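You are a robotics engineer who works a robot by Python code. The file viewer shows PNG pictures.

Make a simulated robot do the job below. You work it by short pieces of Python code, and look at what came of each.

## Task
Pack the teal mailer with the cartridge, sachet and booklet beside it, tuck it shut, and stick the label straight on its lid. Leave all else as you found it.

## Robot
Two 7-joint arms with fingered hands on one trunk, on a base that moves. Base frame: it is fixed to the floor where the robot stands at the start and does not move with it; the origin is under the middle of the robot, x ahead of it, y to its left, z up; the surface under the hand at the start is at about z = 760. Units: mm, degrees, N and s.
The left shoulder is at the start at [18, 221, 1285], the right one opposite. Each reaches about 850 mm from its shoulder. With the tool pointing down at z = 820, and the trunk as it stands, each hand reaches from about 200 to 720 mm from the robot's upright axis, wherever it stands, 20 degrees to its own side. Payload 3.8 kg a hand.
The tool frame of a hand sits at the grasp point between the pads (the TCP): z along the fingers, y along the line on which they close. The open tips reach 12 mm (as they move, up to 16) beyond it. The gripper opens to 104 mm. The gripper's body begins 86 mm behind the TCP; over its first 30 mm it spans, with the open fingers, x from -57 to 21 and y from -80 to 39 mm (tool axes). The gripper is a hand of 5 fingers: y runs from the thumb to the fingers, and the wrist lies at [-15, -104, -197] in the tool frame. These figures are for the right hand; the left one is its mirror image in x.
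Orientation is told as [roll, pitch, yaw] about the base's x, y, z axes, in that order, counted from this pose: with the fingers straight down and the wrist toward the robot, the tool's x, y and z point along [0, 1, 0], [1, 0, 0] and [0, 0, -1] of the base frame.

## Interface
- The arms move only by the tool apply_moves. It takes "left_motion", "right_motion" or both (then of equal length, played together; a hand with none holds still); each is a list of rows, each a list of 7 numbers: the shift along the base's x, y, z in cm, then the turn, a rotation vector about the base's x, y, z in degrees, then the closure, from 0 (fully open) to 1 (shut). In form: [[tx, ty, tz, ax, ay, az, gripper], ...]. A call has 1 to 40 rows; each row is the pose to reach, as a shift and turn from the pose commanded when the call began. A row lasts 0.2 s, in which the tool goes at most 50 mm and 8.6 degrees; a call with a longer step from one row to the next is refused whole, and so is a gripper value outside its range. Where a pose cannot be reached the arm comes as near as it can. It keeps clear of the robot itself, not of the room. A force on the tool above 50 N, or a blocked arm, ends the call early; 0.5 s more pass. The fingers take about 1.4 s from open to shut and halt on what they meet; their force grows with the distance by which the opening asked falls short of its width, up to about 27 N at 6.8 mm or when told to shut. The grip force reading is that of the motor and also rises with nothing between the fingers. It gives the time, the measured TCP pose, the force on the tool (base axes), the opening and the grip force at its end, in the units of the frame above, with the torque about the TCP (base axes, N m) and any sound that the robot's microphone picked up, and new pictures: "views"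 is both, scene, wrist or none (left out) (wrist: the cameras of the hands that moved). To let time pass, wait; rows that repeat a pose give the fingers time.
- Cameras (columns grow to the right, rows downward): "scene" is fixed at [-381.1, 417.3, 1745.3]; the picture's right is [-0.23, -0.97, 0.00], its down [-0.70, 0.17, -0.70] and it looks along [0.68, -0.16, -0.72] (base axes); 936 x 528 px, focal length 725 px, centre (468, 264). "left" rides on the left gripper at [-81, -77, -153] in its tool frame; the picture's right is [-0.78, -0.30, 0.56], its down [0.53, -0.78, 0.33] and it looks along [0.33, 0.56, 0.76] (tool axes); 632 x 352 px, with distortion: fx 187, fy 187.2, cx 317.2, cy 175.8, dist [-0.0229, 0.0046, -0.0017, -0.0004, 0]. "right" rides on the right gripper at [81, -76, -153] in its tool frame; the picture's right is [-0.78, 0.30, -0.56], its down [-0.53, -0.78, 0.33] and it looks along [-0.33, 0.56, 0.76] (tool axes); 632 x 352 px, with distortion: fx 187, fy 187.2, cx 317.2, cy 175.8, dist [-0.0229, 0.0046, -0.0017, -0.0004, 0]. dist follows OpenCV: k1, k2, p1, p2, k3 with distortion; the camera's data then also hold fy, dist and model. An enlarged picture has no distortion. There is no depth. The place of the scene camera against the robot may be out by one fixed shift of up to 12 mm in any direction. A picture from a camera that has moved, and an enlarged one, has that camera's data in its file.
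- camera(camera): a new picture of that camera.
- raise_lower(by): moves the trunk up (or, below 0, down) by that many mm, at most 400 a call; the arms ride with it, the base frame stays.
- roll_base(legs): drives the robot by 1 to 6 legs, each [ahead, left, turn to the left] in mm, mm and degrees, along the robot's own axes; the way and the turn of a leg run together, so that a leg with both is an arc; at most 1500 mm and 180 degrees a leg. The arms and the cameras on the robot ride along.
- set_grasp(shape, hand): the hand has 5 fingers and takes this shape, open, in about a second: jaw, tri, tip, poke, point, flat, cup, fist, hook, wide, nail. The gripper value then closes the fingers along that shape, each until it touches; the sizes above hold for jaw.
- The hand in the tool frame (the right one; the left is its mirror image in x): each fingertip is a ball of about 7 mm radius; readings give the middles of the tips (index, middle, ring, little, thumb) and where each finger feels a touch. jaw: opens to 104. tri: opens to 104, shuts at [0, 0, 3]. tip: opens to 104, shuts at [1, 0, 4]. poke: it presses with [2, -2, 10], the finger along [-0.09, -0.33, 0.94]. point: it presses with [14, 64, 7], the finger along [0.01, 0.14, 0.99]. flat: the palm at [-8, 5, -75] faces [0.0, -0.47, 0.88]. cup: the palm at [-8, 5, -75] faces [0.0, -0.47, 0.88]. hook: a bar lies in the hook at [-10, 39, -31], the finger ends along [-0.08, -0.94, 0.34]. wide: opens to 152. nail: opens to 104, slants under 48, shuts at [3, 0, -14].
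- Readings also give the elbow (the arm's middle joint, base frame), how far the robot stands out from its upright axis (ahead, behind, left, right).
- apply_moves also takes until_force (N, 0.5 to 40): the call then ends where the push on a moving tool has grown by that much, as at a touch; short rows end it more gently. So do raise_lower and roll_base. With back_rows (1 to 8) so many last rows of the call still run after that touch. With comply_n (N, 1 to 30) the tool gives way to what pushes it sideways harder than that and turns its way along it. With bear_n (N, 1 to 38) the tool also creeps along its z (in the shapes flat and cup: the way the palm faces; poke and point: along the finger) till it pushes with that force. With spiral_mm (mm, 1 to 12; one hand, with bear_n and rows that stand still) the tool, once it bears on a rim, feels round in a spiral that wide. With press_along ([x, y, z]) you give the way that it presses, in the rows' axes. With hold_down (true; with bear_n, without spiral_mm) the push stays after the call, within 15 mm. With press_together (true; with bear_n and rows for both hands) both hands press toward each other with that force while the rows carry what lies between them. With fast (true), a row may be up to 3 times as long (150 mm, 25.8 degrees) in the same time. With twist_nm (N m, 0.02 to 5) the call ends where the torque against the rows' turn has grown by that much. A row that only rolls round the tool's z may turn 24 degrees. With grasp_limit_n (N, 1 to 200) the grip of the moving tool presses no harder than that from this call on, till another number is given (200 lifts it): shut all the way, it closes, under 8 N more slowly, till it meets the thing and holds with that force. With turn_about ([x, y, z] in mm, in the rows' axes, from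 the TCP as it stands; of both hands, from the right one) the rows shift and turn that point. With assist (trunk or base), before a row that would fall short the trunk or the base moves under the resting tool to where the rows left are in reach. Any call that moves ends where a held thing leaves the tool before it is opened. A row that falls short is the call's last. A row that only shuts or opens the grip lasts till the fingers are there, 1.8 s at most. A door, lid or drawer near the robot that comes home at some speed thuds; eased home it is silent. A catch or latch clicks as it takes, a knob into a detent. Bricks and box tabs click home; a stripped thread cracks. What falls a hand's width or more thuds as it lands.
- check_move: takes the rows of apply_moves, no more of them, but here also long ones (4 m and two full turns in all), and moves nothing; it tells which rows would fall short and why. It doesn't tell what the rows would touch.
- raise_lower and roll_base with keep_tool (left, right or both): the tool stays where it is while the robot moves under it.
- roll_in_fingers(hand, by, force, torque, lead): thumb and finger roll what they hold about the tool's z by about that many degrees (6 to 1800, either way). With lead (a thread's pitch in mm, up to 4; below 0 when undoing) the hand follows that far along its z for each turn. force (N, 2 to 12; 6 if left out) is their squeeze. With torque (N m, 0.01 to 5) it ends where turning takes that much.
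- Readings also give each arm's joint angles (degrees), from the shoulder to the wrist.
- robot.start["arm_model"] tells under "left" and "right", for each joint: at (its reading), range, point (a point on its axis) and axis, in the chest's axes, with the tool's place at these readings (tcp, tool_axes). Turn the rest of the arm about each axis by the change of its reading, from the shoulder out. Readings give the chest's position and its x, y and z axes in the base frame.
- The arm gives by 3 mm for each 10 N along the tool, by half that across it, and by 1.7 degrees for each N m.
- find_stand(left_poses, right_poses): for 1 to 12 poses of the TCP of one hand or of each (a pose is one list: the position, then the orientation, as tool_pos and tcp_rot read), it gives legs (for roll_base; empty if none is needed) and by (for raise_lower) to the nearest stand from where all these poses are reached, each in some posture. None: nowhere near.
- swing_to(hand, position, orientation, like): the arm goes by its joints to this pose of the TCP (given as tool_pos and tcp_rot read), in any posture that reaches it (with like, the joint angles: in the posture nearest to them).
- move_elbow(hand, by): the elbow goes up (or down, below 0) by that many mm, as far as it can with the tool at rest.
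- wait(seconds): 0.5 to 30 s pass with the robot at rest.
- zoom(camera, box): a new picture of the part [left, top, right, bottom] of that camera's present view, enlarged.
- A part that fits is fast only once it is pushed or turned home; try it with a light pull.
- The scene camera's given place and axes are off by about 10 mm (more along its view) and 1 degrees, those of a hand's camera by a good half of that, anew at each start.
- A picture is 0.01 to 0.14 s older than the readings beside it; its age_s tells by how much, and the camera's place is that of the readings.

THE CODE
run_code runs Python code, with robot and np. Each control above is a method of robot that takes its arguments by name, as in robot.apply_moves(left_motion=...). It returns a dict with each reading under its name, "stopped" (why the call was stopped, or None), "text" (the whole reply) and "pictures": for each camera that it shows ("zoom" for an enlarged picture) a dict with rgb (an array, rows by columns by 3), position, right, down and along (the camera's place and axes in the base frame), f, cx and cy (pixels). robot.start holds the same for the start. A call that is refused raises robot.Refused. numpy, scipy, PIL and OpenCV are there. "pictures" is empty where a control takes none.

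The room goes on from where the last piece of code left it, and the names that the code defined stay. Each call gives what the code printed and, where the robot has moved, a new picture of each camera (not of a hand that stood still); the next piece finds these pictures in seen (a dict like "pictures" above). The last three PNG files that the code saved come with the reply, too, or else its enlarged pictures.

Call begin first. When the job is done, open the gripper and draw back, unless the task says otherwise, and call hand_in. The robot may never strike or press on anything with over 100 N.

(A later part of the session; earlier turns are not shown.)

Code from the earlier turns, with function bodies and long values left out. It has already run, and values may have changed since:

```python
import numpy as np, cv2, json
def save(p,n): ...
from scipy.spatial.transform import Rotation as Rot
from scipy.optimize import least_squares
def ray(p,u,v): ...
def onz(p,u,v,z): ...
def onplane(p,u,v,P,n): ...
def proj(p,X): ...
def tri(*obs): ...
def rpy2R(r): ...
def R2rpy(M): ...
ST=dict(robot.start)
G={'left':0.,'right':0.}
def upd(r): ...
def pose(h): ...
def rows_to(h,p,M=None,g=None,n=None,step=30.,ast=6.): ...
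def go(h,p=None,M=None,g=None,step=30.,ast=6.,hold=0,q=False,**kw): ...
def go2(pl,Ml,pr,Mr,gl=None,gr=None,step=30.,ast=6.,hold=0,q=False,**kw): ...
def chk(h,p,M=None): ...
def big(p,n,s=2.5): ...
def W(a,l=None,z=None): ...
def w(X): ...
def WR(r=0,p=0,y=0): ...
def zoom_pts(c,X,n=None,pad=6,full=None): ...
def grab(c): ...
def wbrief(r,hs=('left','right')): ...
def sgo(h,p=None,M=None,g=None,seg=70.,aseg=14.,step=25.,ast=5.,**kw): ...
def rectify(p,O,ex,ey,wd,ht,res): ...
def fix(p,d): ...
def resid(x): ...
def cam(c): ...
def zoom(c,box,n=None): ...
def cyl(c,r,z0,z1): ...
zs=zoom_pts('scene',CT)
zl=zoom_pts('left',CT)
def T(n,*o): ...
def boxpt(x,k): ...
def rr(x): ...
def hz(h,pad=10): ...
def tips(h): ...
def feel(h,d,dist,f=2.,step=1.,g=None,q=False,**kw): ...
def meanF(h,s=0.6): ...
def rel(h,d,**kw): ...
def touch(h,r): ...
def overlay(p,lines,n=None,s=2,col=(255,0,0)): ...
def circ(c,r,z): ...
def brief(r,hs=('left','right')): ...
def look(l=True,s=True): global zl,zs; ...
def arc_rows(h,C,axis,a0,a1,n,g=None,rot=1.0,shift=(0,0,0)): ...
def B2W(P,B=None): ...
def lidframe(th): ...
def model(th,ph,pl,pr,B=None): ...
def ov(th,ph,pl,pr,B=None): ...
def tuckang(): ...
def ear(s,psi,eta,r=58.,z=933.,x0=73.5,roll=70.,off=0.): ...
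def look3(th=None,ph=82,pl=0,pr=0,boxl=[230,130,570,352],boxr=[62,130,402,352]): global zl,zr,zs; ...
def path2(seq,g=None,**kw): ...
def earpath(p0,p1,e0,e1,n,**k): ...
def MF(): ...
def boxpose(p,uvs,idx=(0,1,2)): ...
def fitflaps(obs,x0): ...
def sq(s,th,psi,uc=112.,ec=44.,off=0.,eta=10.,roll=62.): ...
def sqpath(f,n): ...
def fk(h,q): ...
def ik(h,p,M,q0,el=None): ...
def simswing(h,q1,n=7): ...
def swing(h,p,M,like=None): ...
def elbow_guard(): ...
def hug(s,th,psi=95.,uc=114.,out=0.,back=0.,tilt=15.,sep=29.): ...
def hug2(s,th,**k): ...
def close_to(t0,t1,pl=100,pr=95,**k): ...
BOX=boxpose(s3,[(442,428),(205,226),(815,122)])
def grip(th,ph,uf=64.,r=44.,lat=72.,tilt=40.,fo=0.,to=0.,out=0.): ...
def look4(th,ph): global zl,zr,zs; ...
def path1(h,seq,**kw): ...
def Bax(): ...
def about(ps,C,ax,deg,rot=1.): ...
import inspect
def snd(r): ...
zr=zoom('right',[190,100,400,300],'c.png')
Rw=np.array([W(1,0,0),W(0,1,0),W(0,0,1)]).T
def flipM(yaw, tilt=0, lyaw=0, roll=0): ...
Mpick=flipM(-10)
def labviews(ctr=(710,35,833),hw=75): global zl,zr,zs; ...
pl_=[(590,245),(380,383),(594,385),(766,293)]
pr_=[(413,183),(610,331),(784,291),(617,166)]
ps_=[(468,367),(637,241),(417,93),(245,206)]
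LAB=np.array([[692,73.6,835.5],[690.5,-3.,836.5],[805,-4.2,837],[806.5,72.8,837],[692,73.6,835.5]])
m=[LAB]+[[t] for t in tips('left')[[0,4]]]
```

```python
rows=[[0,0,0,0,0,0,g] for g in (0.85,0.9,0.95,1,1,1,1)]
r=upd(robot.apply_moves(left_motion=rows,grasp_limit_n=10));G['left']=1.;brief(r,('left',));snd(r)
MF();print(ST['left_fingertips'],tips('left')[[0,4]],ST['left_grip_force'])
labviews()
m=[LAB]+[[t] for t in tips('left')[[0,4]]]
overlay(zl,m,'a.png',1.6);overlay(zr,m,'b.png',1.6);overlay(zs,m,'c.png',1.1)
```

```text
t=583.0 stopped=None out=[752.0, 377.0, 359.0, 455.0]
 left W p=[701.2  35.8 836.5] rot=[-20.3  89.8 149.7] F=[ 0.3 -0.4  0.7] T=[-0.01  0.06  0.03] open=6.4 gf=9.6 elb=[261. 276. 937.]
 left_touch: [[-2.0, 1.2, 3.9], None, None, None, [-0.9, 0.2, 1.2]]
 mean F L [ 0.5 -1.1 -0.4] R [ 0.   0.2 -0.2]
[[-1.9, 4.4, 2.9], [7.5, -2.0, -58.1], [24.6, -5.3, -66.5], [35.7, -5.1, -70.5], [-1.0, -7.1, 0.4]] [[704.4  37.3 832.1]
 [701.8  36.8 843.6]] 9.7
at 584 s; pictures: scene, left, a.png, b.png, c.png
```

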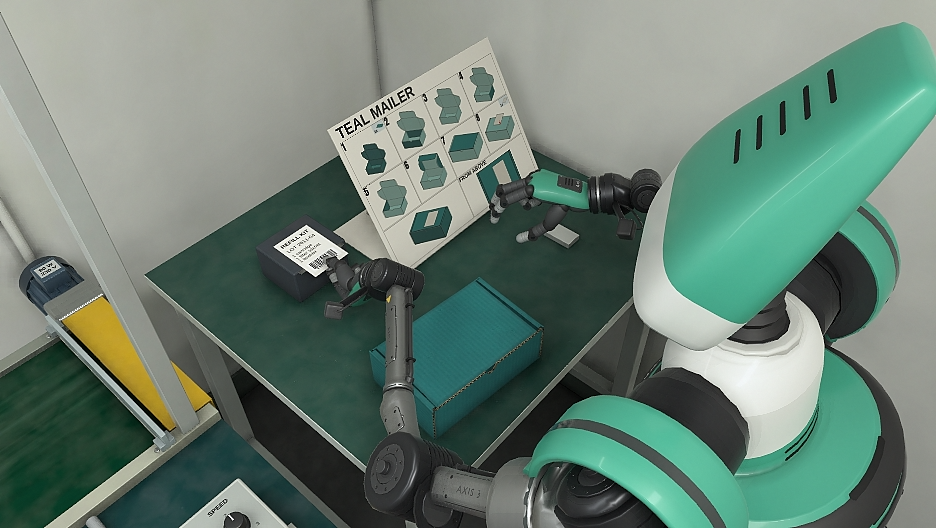

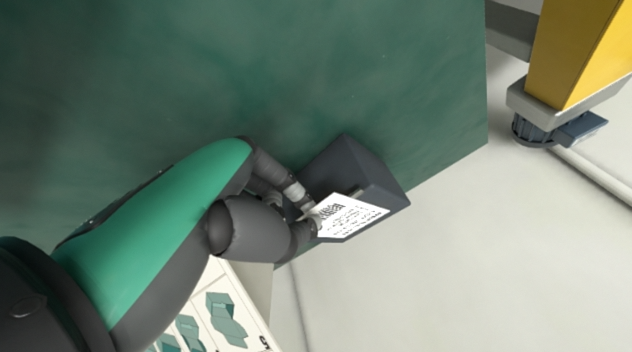

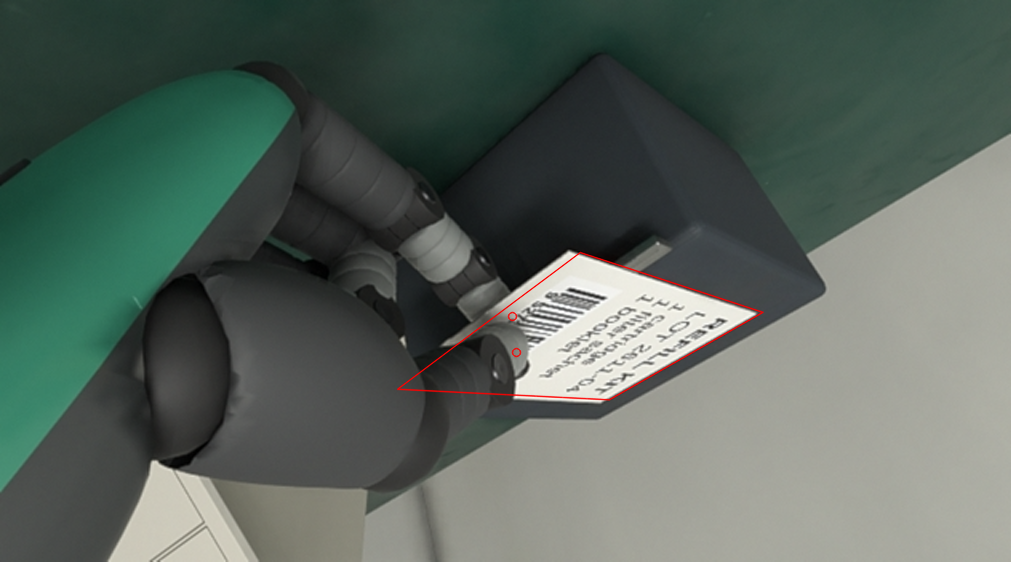

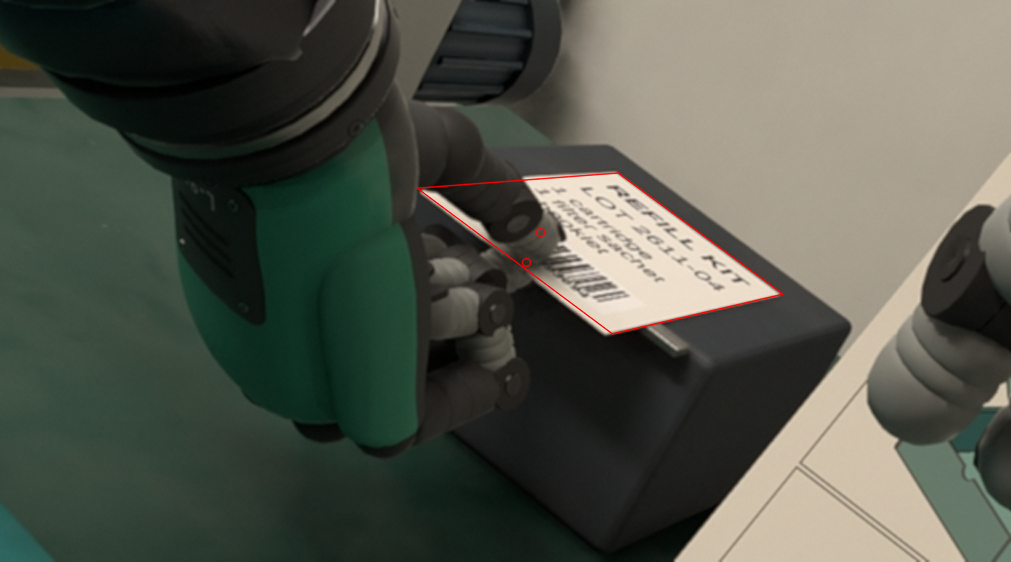

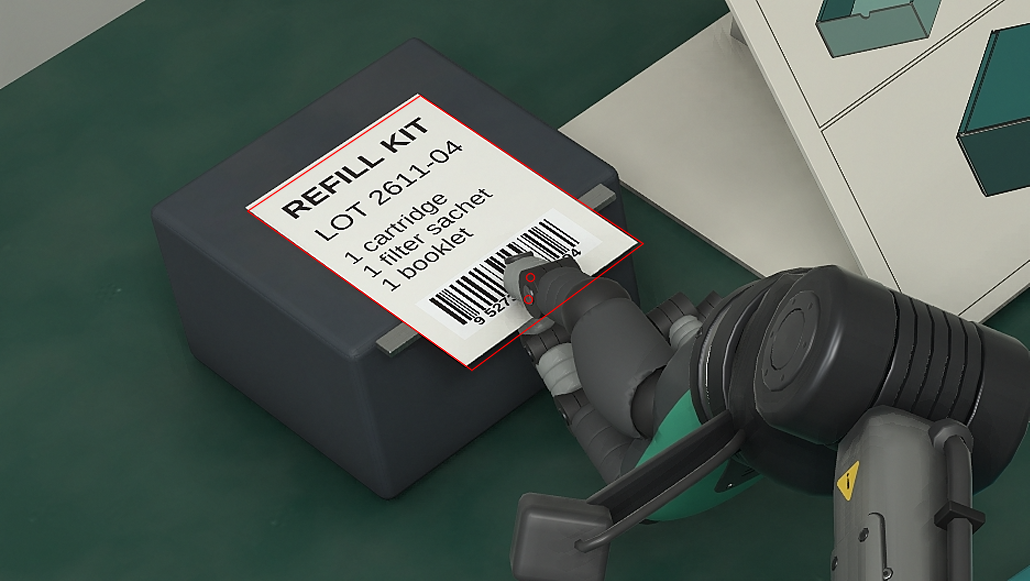

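```python
Lref=(pose('left'),LAB.copy())
r=feel('left',(-1,0,0.45),10,f=5,step=1.);snd(r)
MF();print(ST['left_fingertips'],ST['left_grip_force'])
def labnow():
    (p0,M0),L=Lref;p,M=pose('left');return w(p+(W(L)-p0)@M0@M.T)
labviews()
m=[labnow()]+[[t] for t in tips('left')[[0,4]]]
overlay(zl,m,'a.png',1.6);overlay(zr,m,'b.png',1.6);overlay(zs,m,'c.png',1.1)
```

```text
t=586.1 stopped=None out=[742.0, 377.0, 359.0, 455.0]
 left W p=[690.8  37.3 839.2] rot=[-29.7  89.8 140.5] F=[ 0.1 -0.2 -0.5] T=[0.01 0.01 0.02] open=6.4 gf=10.4 elb=[253. 286. 937.]
 left_touch: [[-2.1, 0.3, 2.1], None, None, None, [-1.0, 0.6, 1.6]]
 mean F L [-0.2  0.1  0.3] R [-0.1  0.3 -0.1]
[[-2.1, 4.8, 2.7], [7.5, -2.0, -58.1], [24.6, -5.3, -66.5], [35.7, -5.1, -70.5], [-1.0, -7.1, 0.4]] 10.1
at 587 s; pictures: scene, left, a.png, b.png, c.png
```

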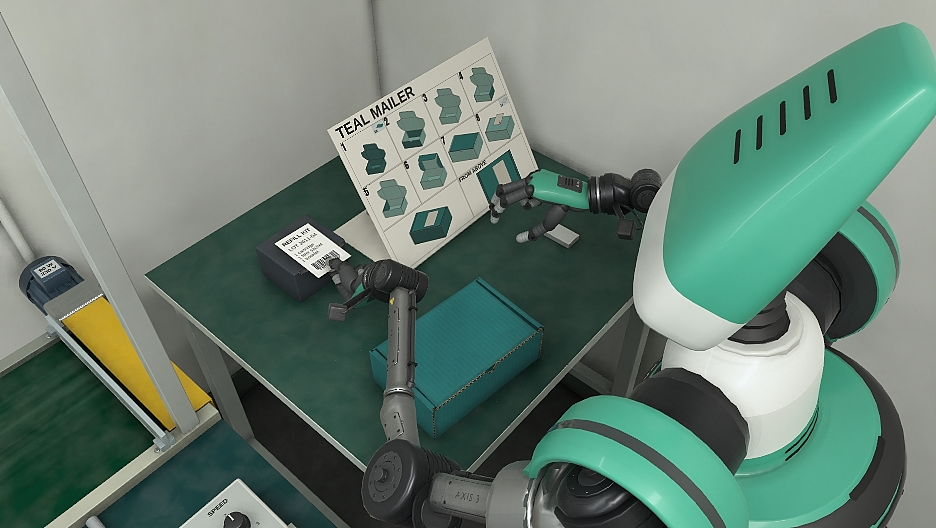

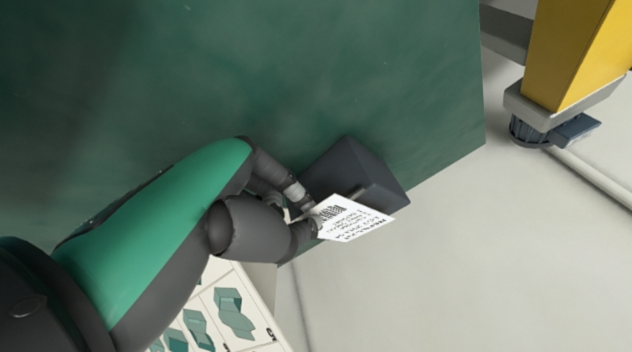

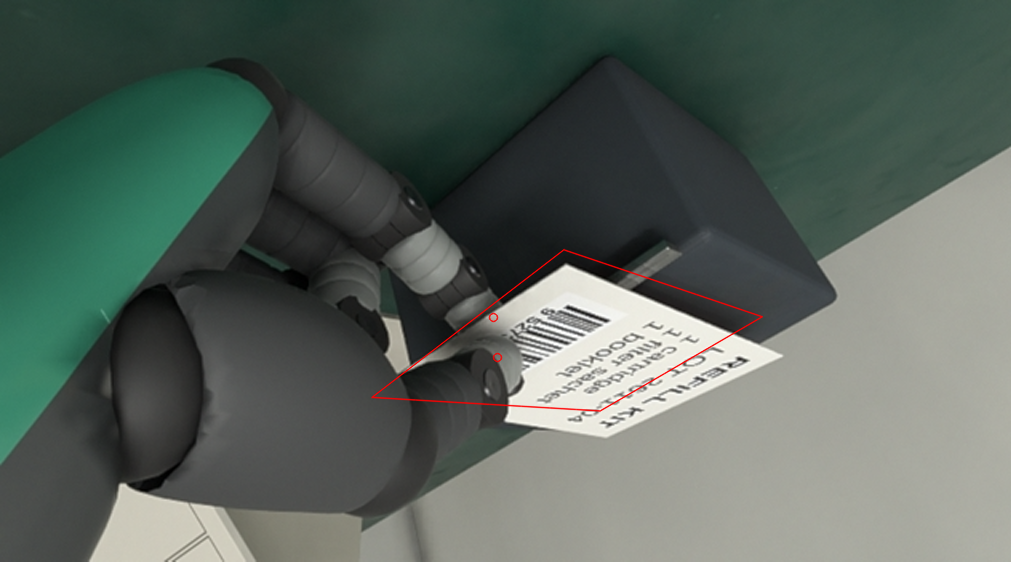

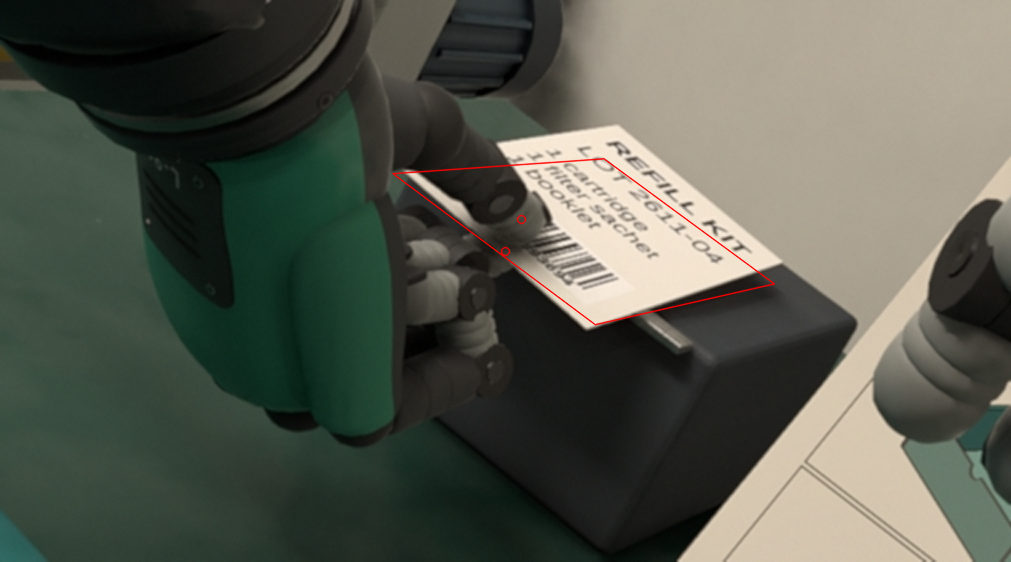

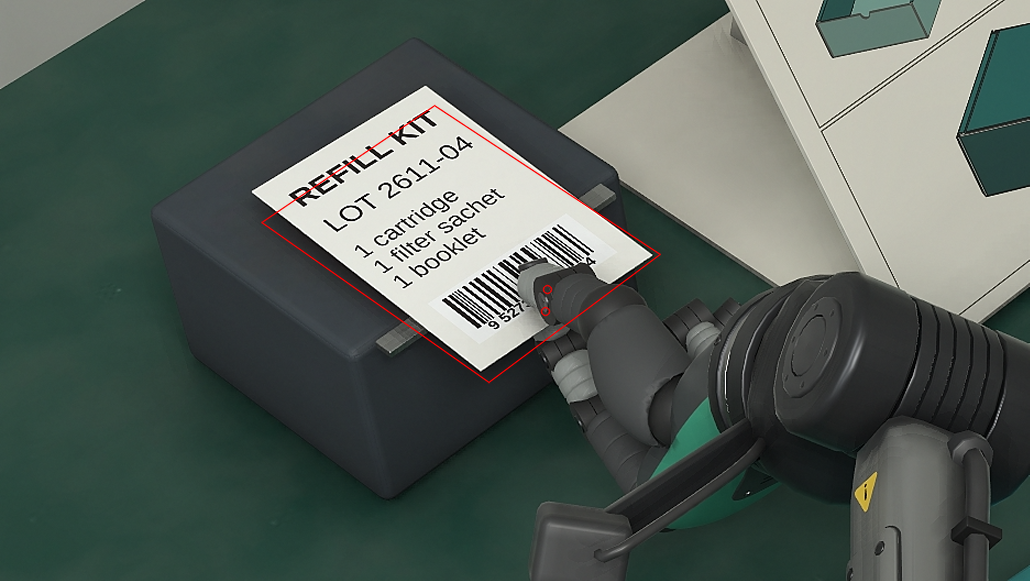

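```python
r=rel('left',(-15,0,25),step=6);snd(r)
r=sgo('left',W(600,45,915),flipM(-10,7),step=12,ast=3);snd(r)
print(ST['left_fingertips'],ST['left_joint angles'])
L=labnow()
labviews(L.mean(0)+[5,0,5],85)
m=[L]+[[t] for t in tips('left')[[0,4]]]
overlay(zl,m,'a.png',1.6);overlay(zr,m,'b.png',1.6);overlay(zs,m,'c.png',1.1)
```

```text
t=588.4 stopped=None out=[727.0, 377.0, 359.0, 455.0]
 left W p=[676.8  36.2 863.8] rot=[-27.5  89.8 142.6] F=[-0.1 -0.7 -0.3] T=[-0.04 -0.03  0.02] open=6.4 gf=9.7 elb=[258. 296. 939.]
 left_touch: [[-1.8, -0.1, 1.6], None, None, None, [-1.5, -0.4, 1.3]]
t=590.8 stopped=None out=[652.0, 377.0, 374.0, 455.0]
 left W p=[600.5  45.2 915.5] rot=[  11.2   82.7 -178.9] F=[-0.4  0.1  0. ] T=[-0.01 -0.02 -0.01] open=6.4 gf=10.2 elb=[246. 325. 939.]
 left_touch: [[-2.0, 0.4, 1.3], None, None, None, [-0.8, -0.4, 2.3]]
[[-2.1, 4.8, 2.7], [7.5, -2.0, -58.1], [24.6, -5.3, -66.5], [35.7, -5.1, -70.5], [-1.0, -7.1, 0.4]] [58.6, 20.7, -54.1, 101.8, 19.0, -79.9, -131.8]
at 591 s; pictures: scene, left, a.png, b.png, c.png
```

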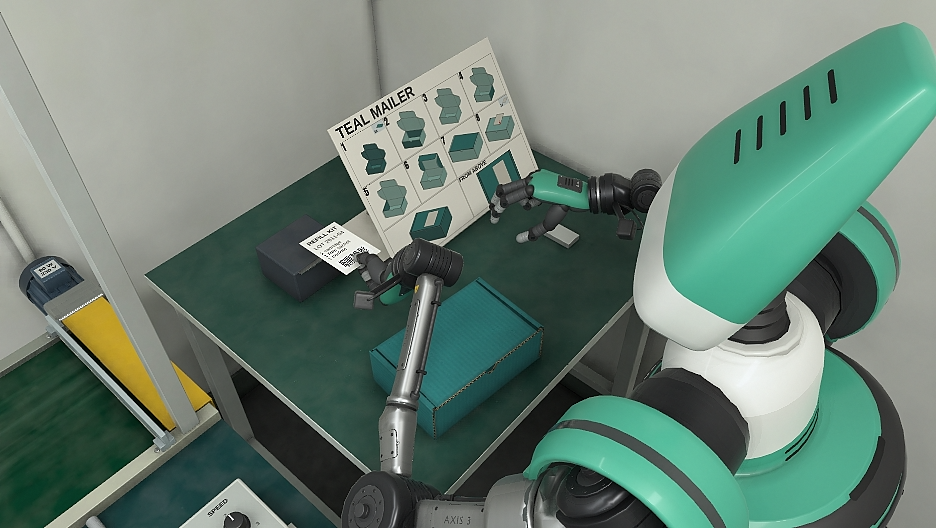

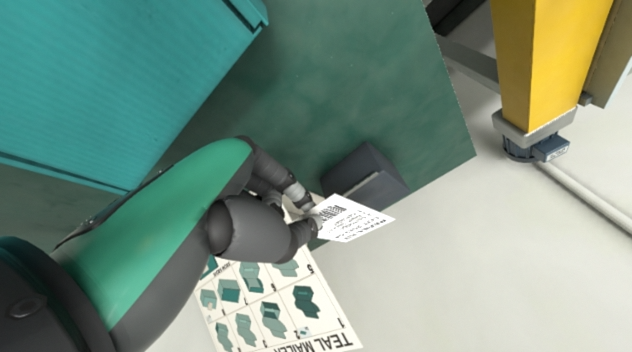

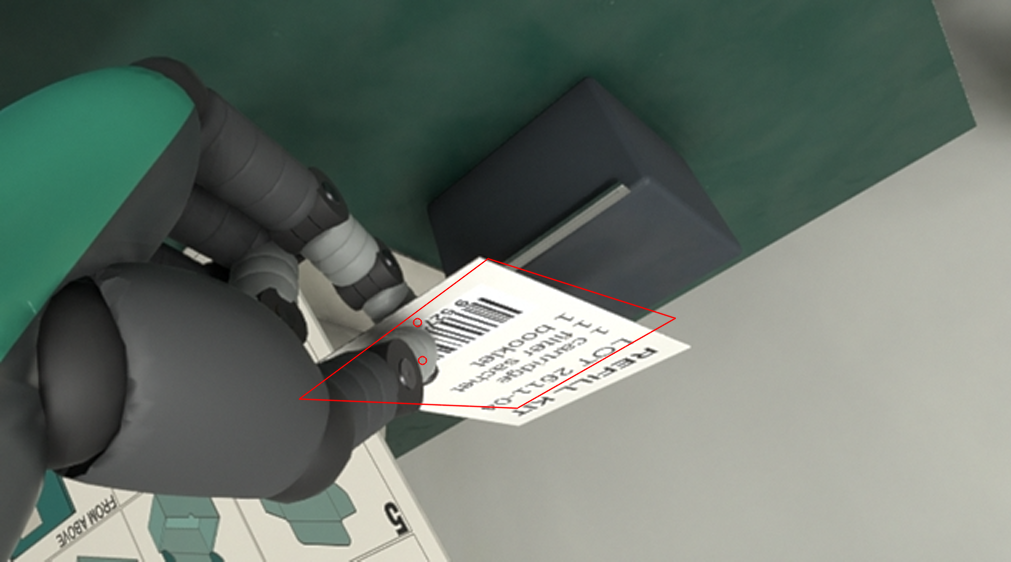

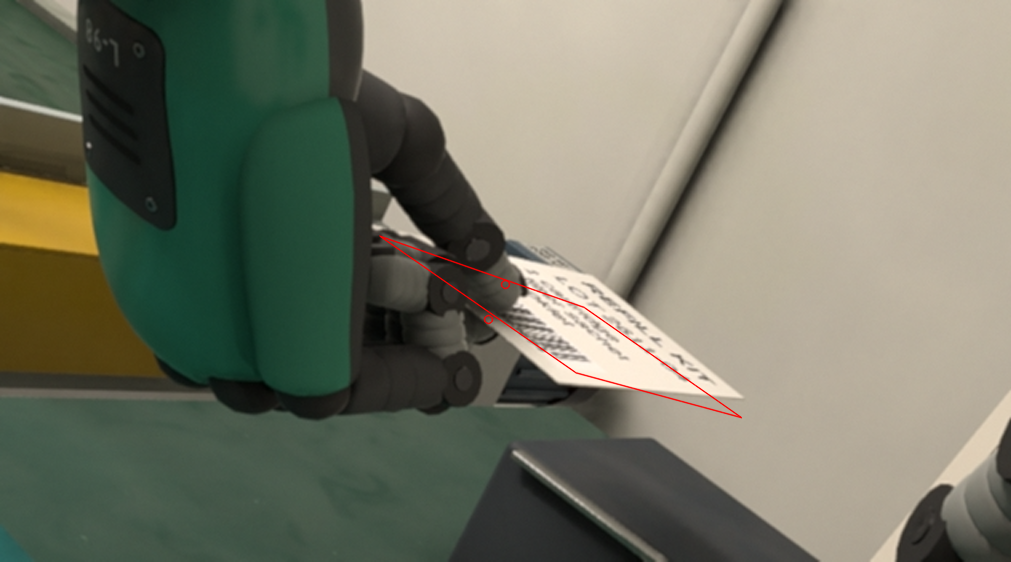

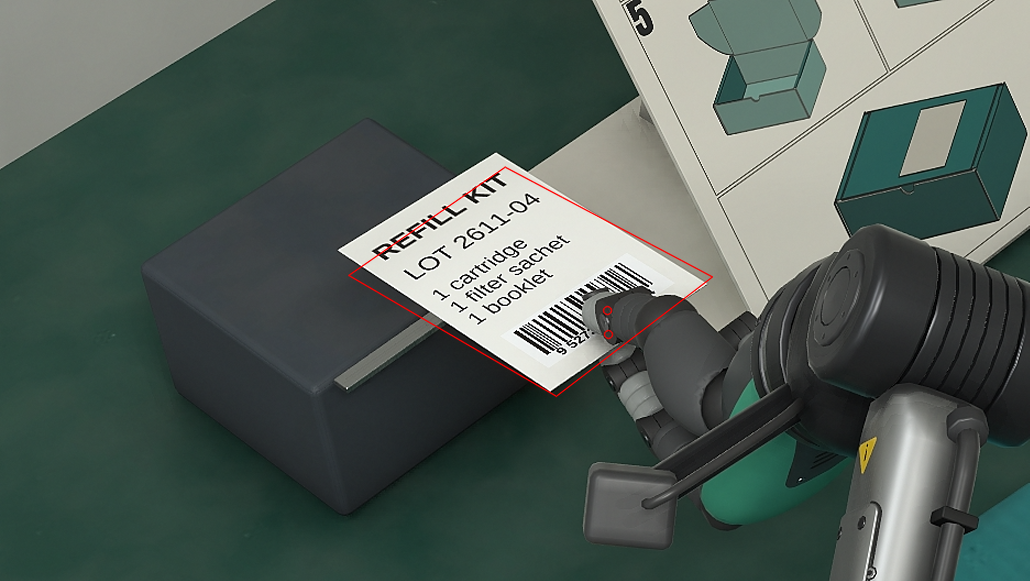

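```python
LM=np.array([[-57,38,0],[-57,-38,0],[57,-38,0],[57,38,0.]])  # FL FR BR BL
def fitlab(obs,x0):
    def f(x):
        P=W(x[:3]+Rot.from_rotvec(x[3:],degrees=True).apply(LM));e=[]
        for pic,i,u,v in obs:
            d=np.linalg.norm(P[i]-pic['position'])
            e+=list((proj(pic,P[i:i+1])[0]-[u,v])*d/pic['f'])
        return e
    s=least_squares(f,x0);print('res mm',np.round(s.fun,1));
    print('centre',s.x[:3].round(1),'rpy',Rot.from_rotvec(s.x[3:],degrees=True).as_euler('xyz',degrees=True).round(1))
    return s.x
obs=[(zl,0,481/1.6,256/1.6),(zl,2,517/1.6,425/1.6),(zl,3,690/1.6,347/1.6),
     (zr,1,558/1.6,384/1.6),(zr,2,744/1.6,398/1.6),
     (zs,0,550/1.1,391/1.1),(zs,1,709/1.1,280/1.1),(zs,2,496/1.1,152.5/1.1),(zs,3,337/1.1,249/1.1)]
x=fitlab(obs,np.r_[L.mean(0),0,0,0])
def setlab(x):
    global LT
    p,M=pose('left');Rl=Rw@Rot.from_rotvec(x[3:],degrees=True).as_matrix()
    LT=(M.T@(W(x[:3])-p),M.T@Rl)
def labpose(ps=None):
    p,M=ps or pose('left');return p+M@LT[0],M@LT[1]
def labnow(ps=None):
    c,Rl=labpose(ps);return w(c+LM[[0,1,2,3,0]]@Rl.T)
setlab(x);print(LT[0].round(1))
r=upd(robot.raise_lower(by=140,keep_tool='both'));brief(r);elbow_guard();print(ST['chest position'],ST['left_joint angles'],ST['right_joint angles'])
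s3=zoom('scene',[350,265,560,450],'a.png')
```

```text
res mm [ 2.6  1.3  3.2 -0.6  0.1  0.2  1.9 -0.4  1.8  0.1  1.4  1.2  0.4  2.6  1.5  0.4  2.2  0.8]
centre [647.4  44.7 913.8] rpy [ 3.2  1.1 -1.1]
[-7.8 -4.3 46.1]
t=593.6 stopped=None out=[653.0, 377.0, 359.0, 436.0]
 left W p=[600.4  45.7 913.7] rot=[  10.7   82.7 -179.3] F=[-0.1  0.4  0.7] T=[-0.01  0.02  0.03] open=4.4 gf=9.9 elb=[ 194.  307. 1062.]
 right W p=[ 450.5 -150.5  937.1] rot=[ 10.  -40.1  24.9] F=[-0.1 -0.8  0.2] T=[ 0.02 -0.01  0.  ] open=43.2 gf=0.0 elb=[ -36. -337. 1003.]
 left_touch: [[-2.8, 0.1, 2.4], None, None, None, [-2.6, 0.6, 2.3]]
[-57.5, -12.1, 1261.6] [46.0, 16.8, -61.7, 79.1, 11.8, -56.8, -128.6] [-9.3, 29.8, -2.4, 112.3, 75.2, -27.6, -39.6]
at 594 s; pictures: scene, a.png
```

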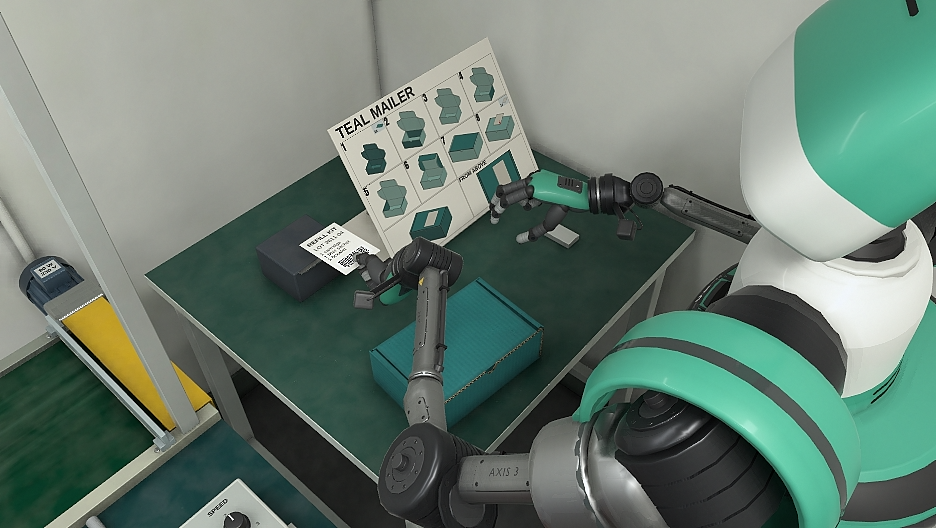

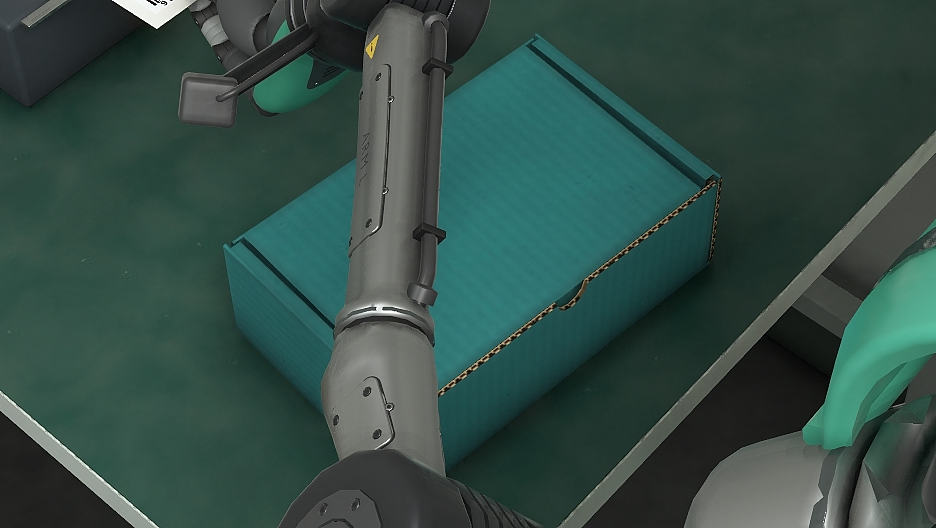

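```python
BM=np.array([[-75.5,116],[-75.5,-116],[75.5,-116],[75.5,116.]]) # FL FR BR BL
def fitrect(P,ref_):
    A=ref_-ref_.mean(0);B=P-P.mean(0);an=np.arctan2((A[:,0]*B[:,1]-A[:,1]*B[:,0]).sum(),(A*B).sum())
    Rm=np.array([[np.cos(an),-np.sin(an)],[np.sin(an),np.cos(an)]]);c=P.mean(0)-Rm@ref_.mean(0)
    return c.round(1),np.degrees(an).round(2),(B-A@Rm.T).round(1).tolist()
P=np.array([w(onz(s3,u,v,842))[:2] for u,v in ((721,178),(537,34),(223,246))]);print(P)
c,an,res=fitrect(P,BM[[1,2,3]]);print(c,an,res)
BOX.update(a=float(c[0]),l=float(c[1]),yaw=float(an));Hh,ay,ax=Bax()
def lidz(x): return 842.5-(74-x)*0.048
def target(tilt,h,dx=0,dy=0,dyaw=0):
    # far edge centre at box (57,-20), h above the lid; label nose-down by tilt
    Rl=Rw@Rot.from_euler('z',BOX['yaw']+dyaw,degrees=True).as_matrix()@Rot.from_euler('y',tilt,degrees=True).as_matrix()
    e=W(B2W([57+dx,-20+dy,lidz(57)+h]));c=e-Rl@np.array([57,0,0.])
    M=Rl@LT[1].T;return c-M@LT[0],M
p,M=target(17,25);print(w(p),w(M[:,2]*100),w(M[:,0]*100))
q,e,el=ik('left',p,M,np.array([10,15,-50,115,0,-80,-135.]),el=300);print(q.round(0),e,el)
print(robot.check_move(left_motion=rows_to('left',p,M,step=40,ast=8))['text'])
```

```text
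[[ 322.8  -81.1]
 [ 472.9 -101.6]
 [ 505.   131.5]]
[413.8  24.6] -7.69 [[-0.7, -0.9], [-0.2, -1.1], [0.9, 2.0]]
[369.3  10.  897.9] [ 88.1 -28.3 -38. ] [-25.7 -95.9  11.9]
[   9.   15.  -47.  119.    2.  -83. -142.] 3.1155507512972243e-13 [ 38.  300.  976.3]
every row is in reach
left fingertips at the last pose, as now bent (base frame): [[290.0, 231.0, 893.0], [242.0, 205.0, 924.0], [242.0, 187.0, 932.0], [242.0, 175.0, 935.0], [293.0, 232.0, 904.0]]
at 594 s; pictures: scene
```

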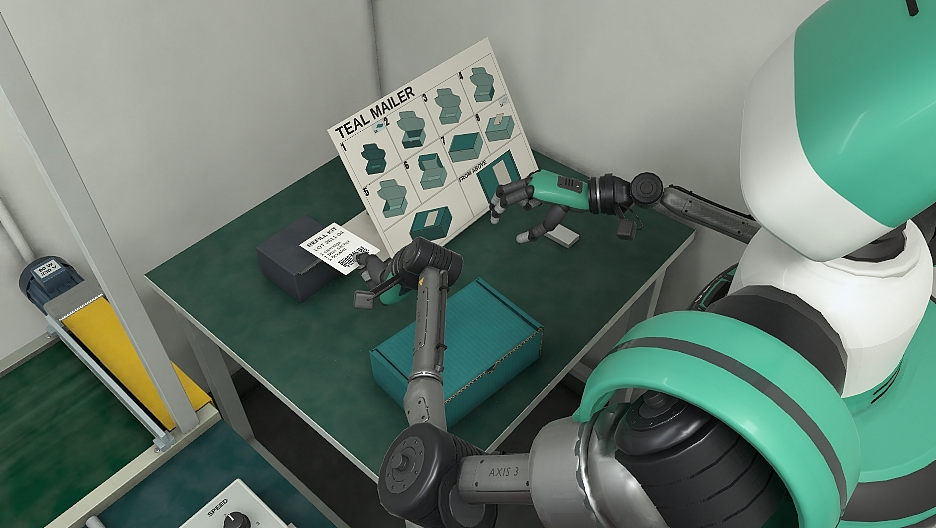

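```python
p,M=target(17,55)
r=sgo('left',p,M,step=15,ast=3);snd(r)
p,M=target(17,28)
r=go('left',p,M,step=8,hold=1);snd(r)
print(ST['left_joint angles'],ST['left_fingertips'])
def boxlines():
    return [B2W(np.array([[*BM[i],842] for i in (0,1,2,3,0)]))]
def tgtlines():
    return [B2W(np.array([[x_,y_-20,lidz(x_)] for x_,y_,_ in LM[[0,1,2,3,0]]]))]
def lidviews(ov=True):
    global zl,zr,zs
    X=W(np.r_[boxlines()[0],labnow()])
    zs=zoom_pts('scene',X);zr=zoom_pts('right',X);zl=zoom_pts('left',W(np.r_[tgtlines()[0],labnow()]),pad=25)
    m=[labnow()]+boxlines()+tgtlines() if ov else []
    overlay(zl,m,'a.png',1.6);overlay(zr,m,'b.png',1.6);overlay(zs,m,'c.png',1.1)
lidviews()
```

```text
t=598.8 stopped=None out=[531.0, 377.0, 395.0, 435.0]
 left W p=[370.4   9.  928.7] rot=[  17.2   66.7 -179.3] F=[-1.   0.7  0.2] T=[-0.02  0.03  0.02] open=3.0 gf=9.7 elb=[ 133.  357. 1035.]
 left_touch: [[-0.4, -0.2, 2.9], None, None, None, [-0.6, -0.4, 2.0]]
t=600.0 stopped=None out=[531.0, 377.0, 399.0, 435.0]
 left W p=[370.8  12.2 903.6] rot=[  18.    66.4 -178.5] F=[-0.4 -1.   0.1] T=[-0.02  0.    0.03] open=3.0 gf=9.7 elb=[ 126.  361. 1031.]
 left_touch: [[-1.7, -0.4, 2.4], None, None, None, [-0.7, -0.8, 1.3]]
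[31.5, 28.8, -67.2, 119.5, 16.0, -80.1, -119.6] [[-1.6, 4.3, 3.4], [7.5, -2.0, -58.1], [24.6, -5.3, -66.5], [35.7, -5.1, -70.5], [-1.1, -5.7, 1.7]]
at 600 s; pictures: scene, left, a.png, b.png, c.png
```

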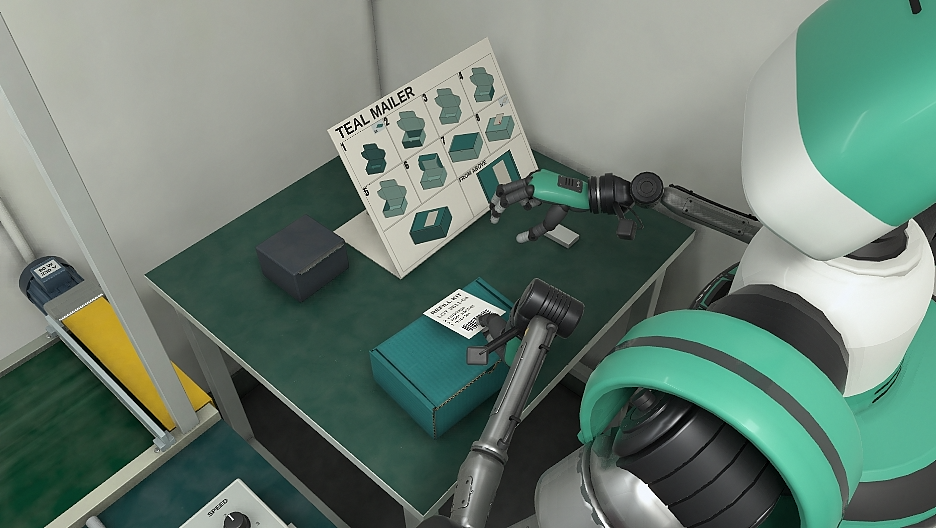

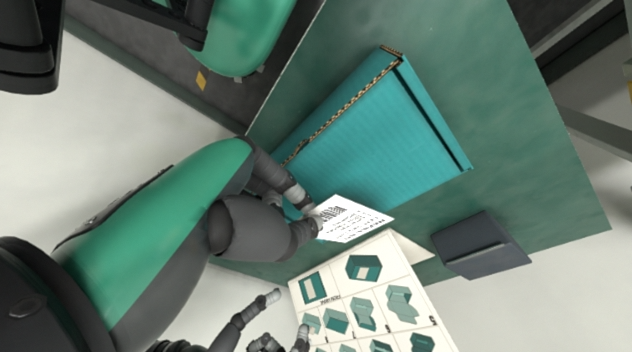

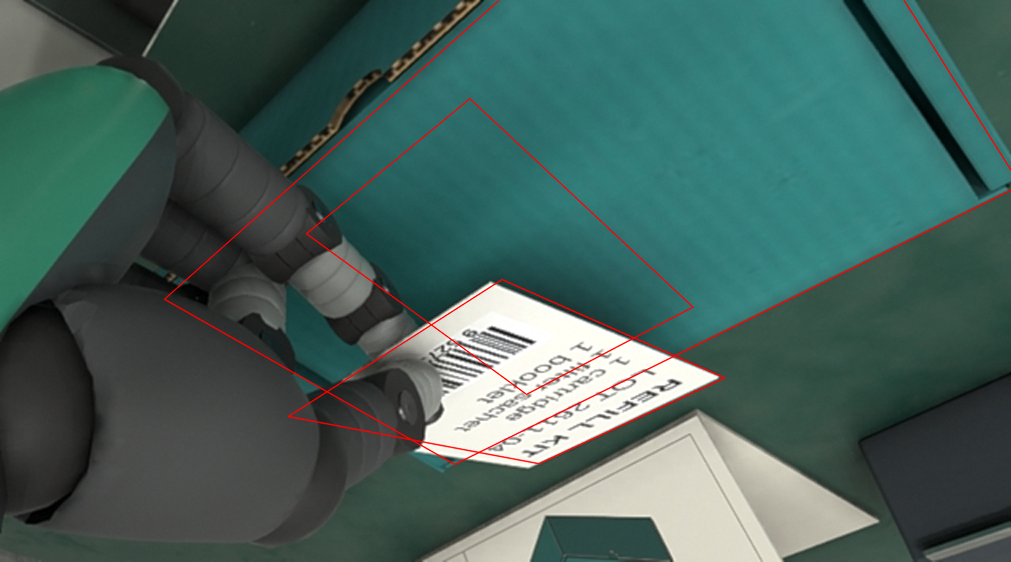

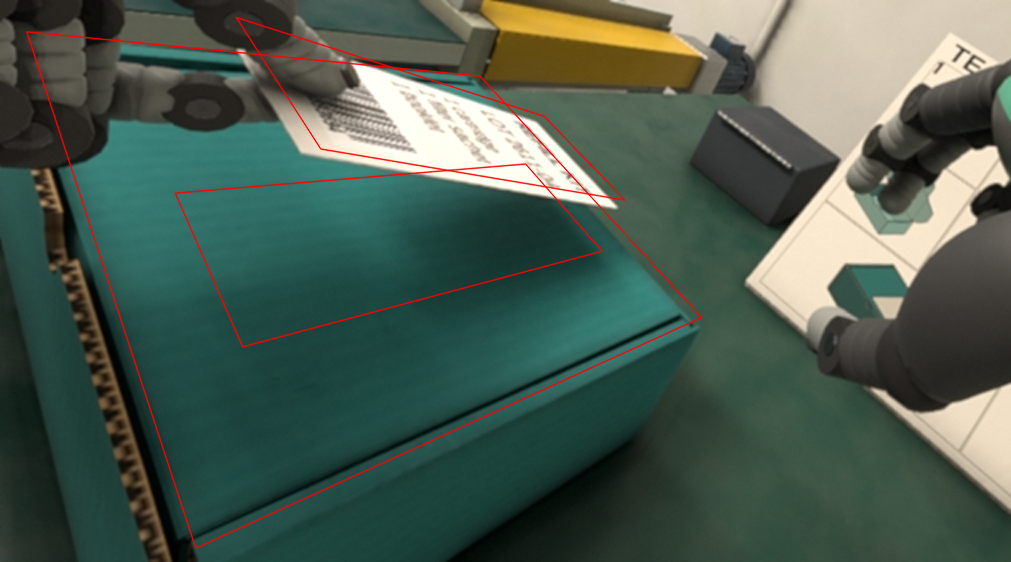

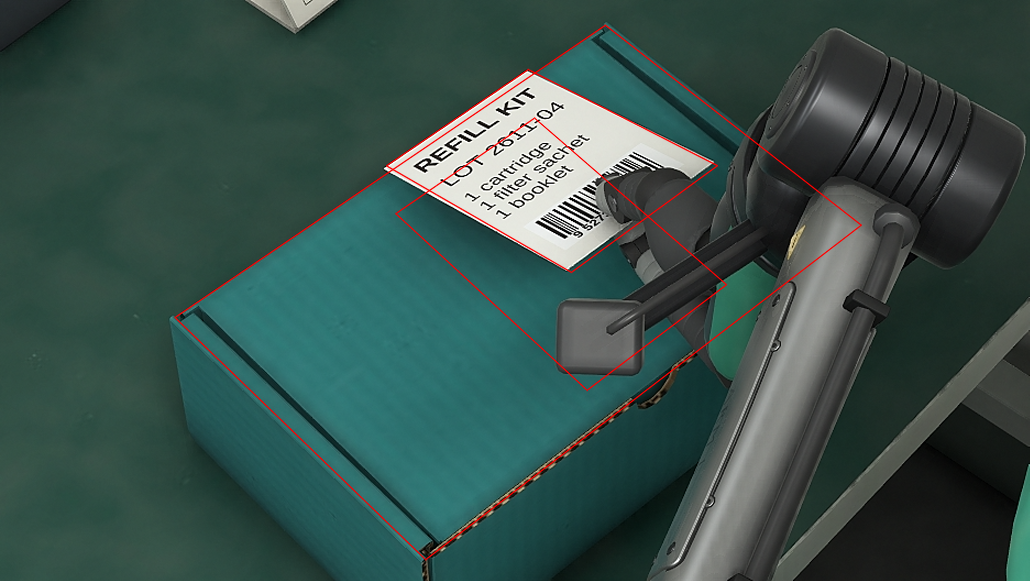

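```python
r=upd(robot.set_grasp(shape='poke',hand='right'));G['right']=0.
for yaw in (50,60,70,80):
    Mr=WR(0,-24,yaw)
    q,e,el=ik('right',W(468,-3,850),Mr,np.array(ST['right_joint angles']),el=-350)
    print(yaw,q.round(0),round(e,1),el.round(0),'cam',w(W(468,-3,850)+Mr@np.array([81,-76,-153.])).round(0),'wrist',w(W(468,-3,850)+Mr@np.array([-15,-104,-197.])).round(0))
p,M=pose('left');print([w(p+M@np.array(v)).round(0) for v in ([58,0,-60],[58,40,-60],[58,-50,-129],[15,-104,-197])])
```

```text
50 [ 30.  36. -53.  92.  60. -23. -19.] 0.0 [ 114. -350. 1049.] cam [321. -52. 959.] wrist [ 367. -147.  988.]
60 [ 35.  36. -56.  86.  89. -27. -48.] 0.0 [ 132. -350. 1061.] cam [332. -77. 959.] wrist [ 393. -162.  988.]
70 [ 45.  37. -67.  79. 114. -32. -70.] 0.0 [ 162. -350. 1087.] cam [347. -99. 959.] wrist [ 422. -173.  988.]
80 [ 62.  35. -90.  70. 145. -37. -93.] 0.5 [ 205. -341. 1133.] cam [ 365. -119.  959.] wrist [ 452. -178.  988.]
[array([303., -26., 934.]), array([287., -26., 897.]), array([ 262.,   -6., 1006.]), array([ 235.,   55., 1076.])]
at 602 s; pictures: scene, right
```

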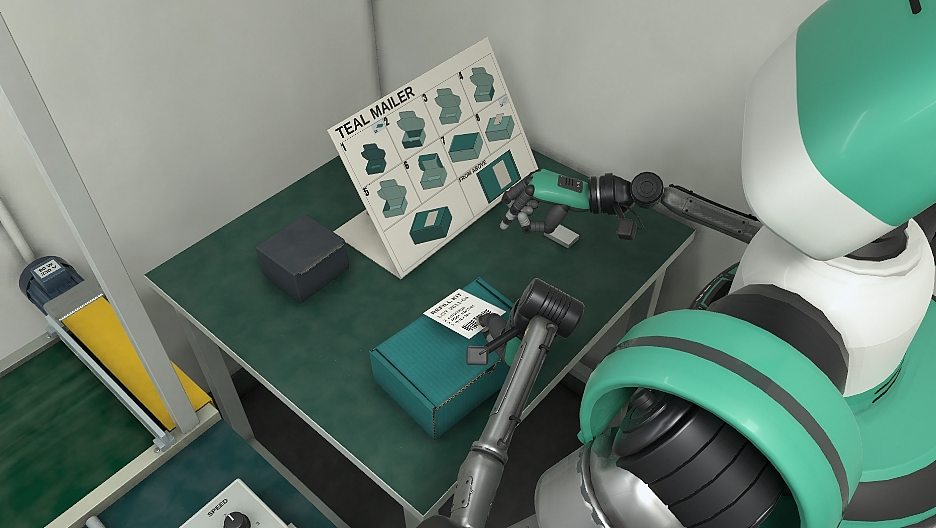

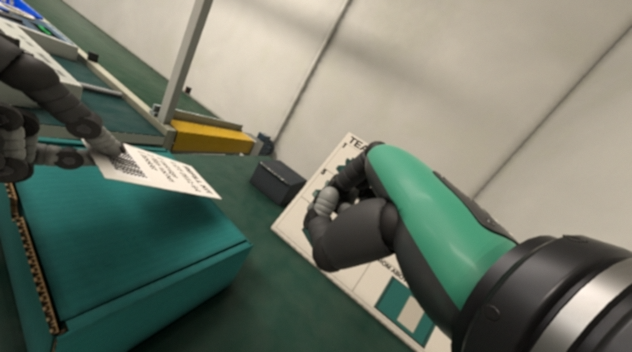

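```python
Mr=WR(0,-24,64)
r=sgo('right',W(480,-35,915),Mr,seg=35,aseg=9,step=15,ast=4)
print(ST['right_joint angles'],tips('right')[0])
lidviews()
```

```text
t=606.1 stopped=None out=[568.0, 377.0, 399.0, 418.0]
 right W p=[478.2 -32.7 913.7] rot=[ -0.4 -23.9  64.6] F=[0.3 0.2 0.5] T=[-0.02  0.02  0.01] open=0.0 gf=0.0 elb=[ 110. -317. 1024.]
 left_touch: [[-0.6, -0.5, 2.2], None, None, None, [-1.3, -0.9, 2.0]]
[24.5, 27.1, -26.6, 90.7, 77.3, -54.3, -51.8] [475.3 -31.1 910.8]
at 606 s; pictures: scene, right, a.png, b.png, c.png
```

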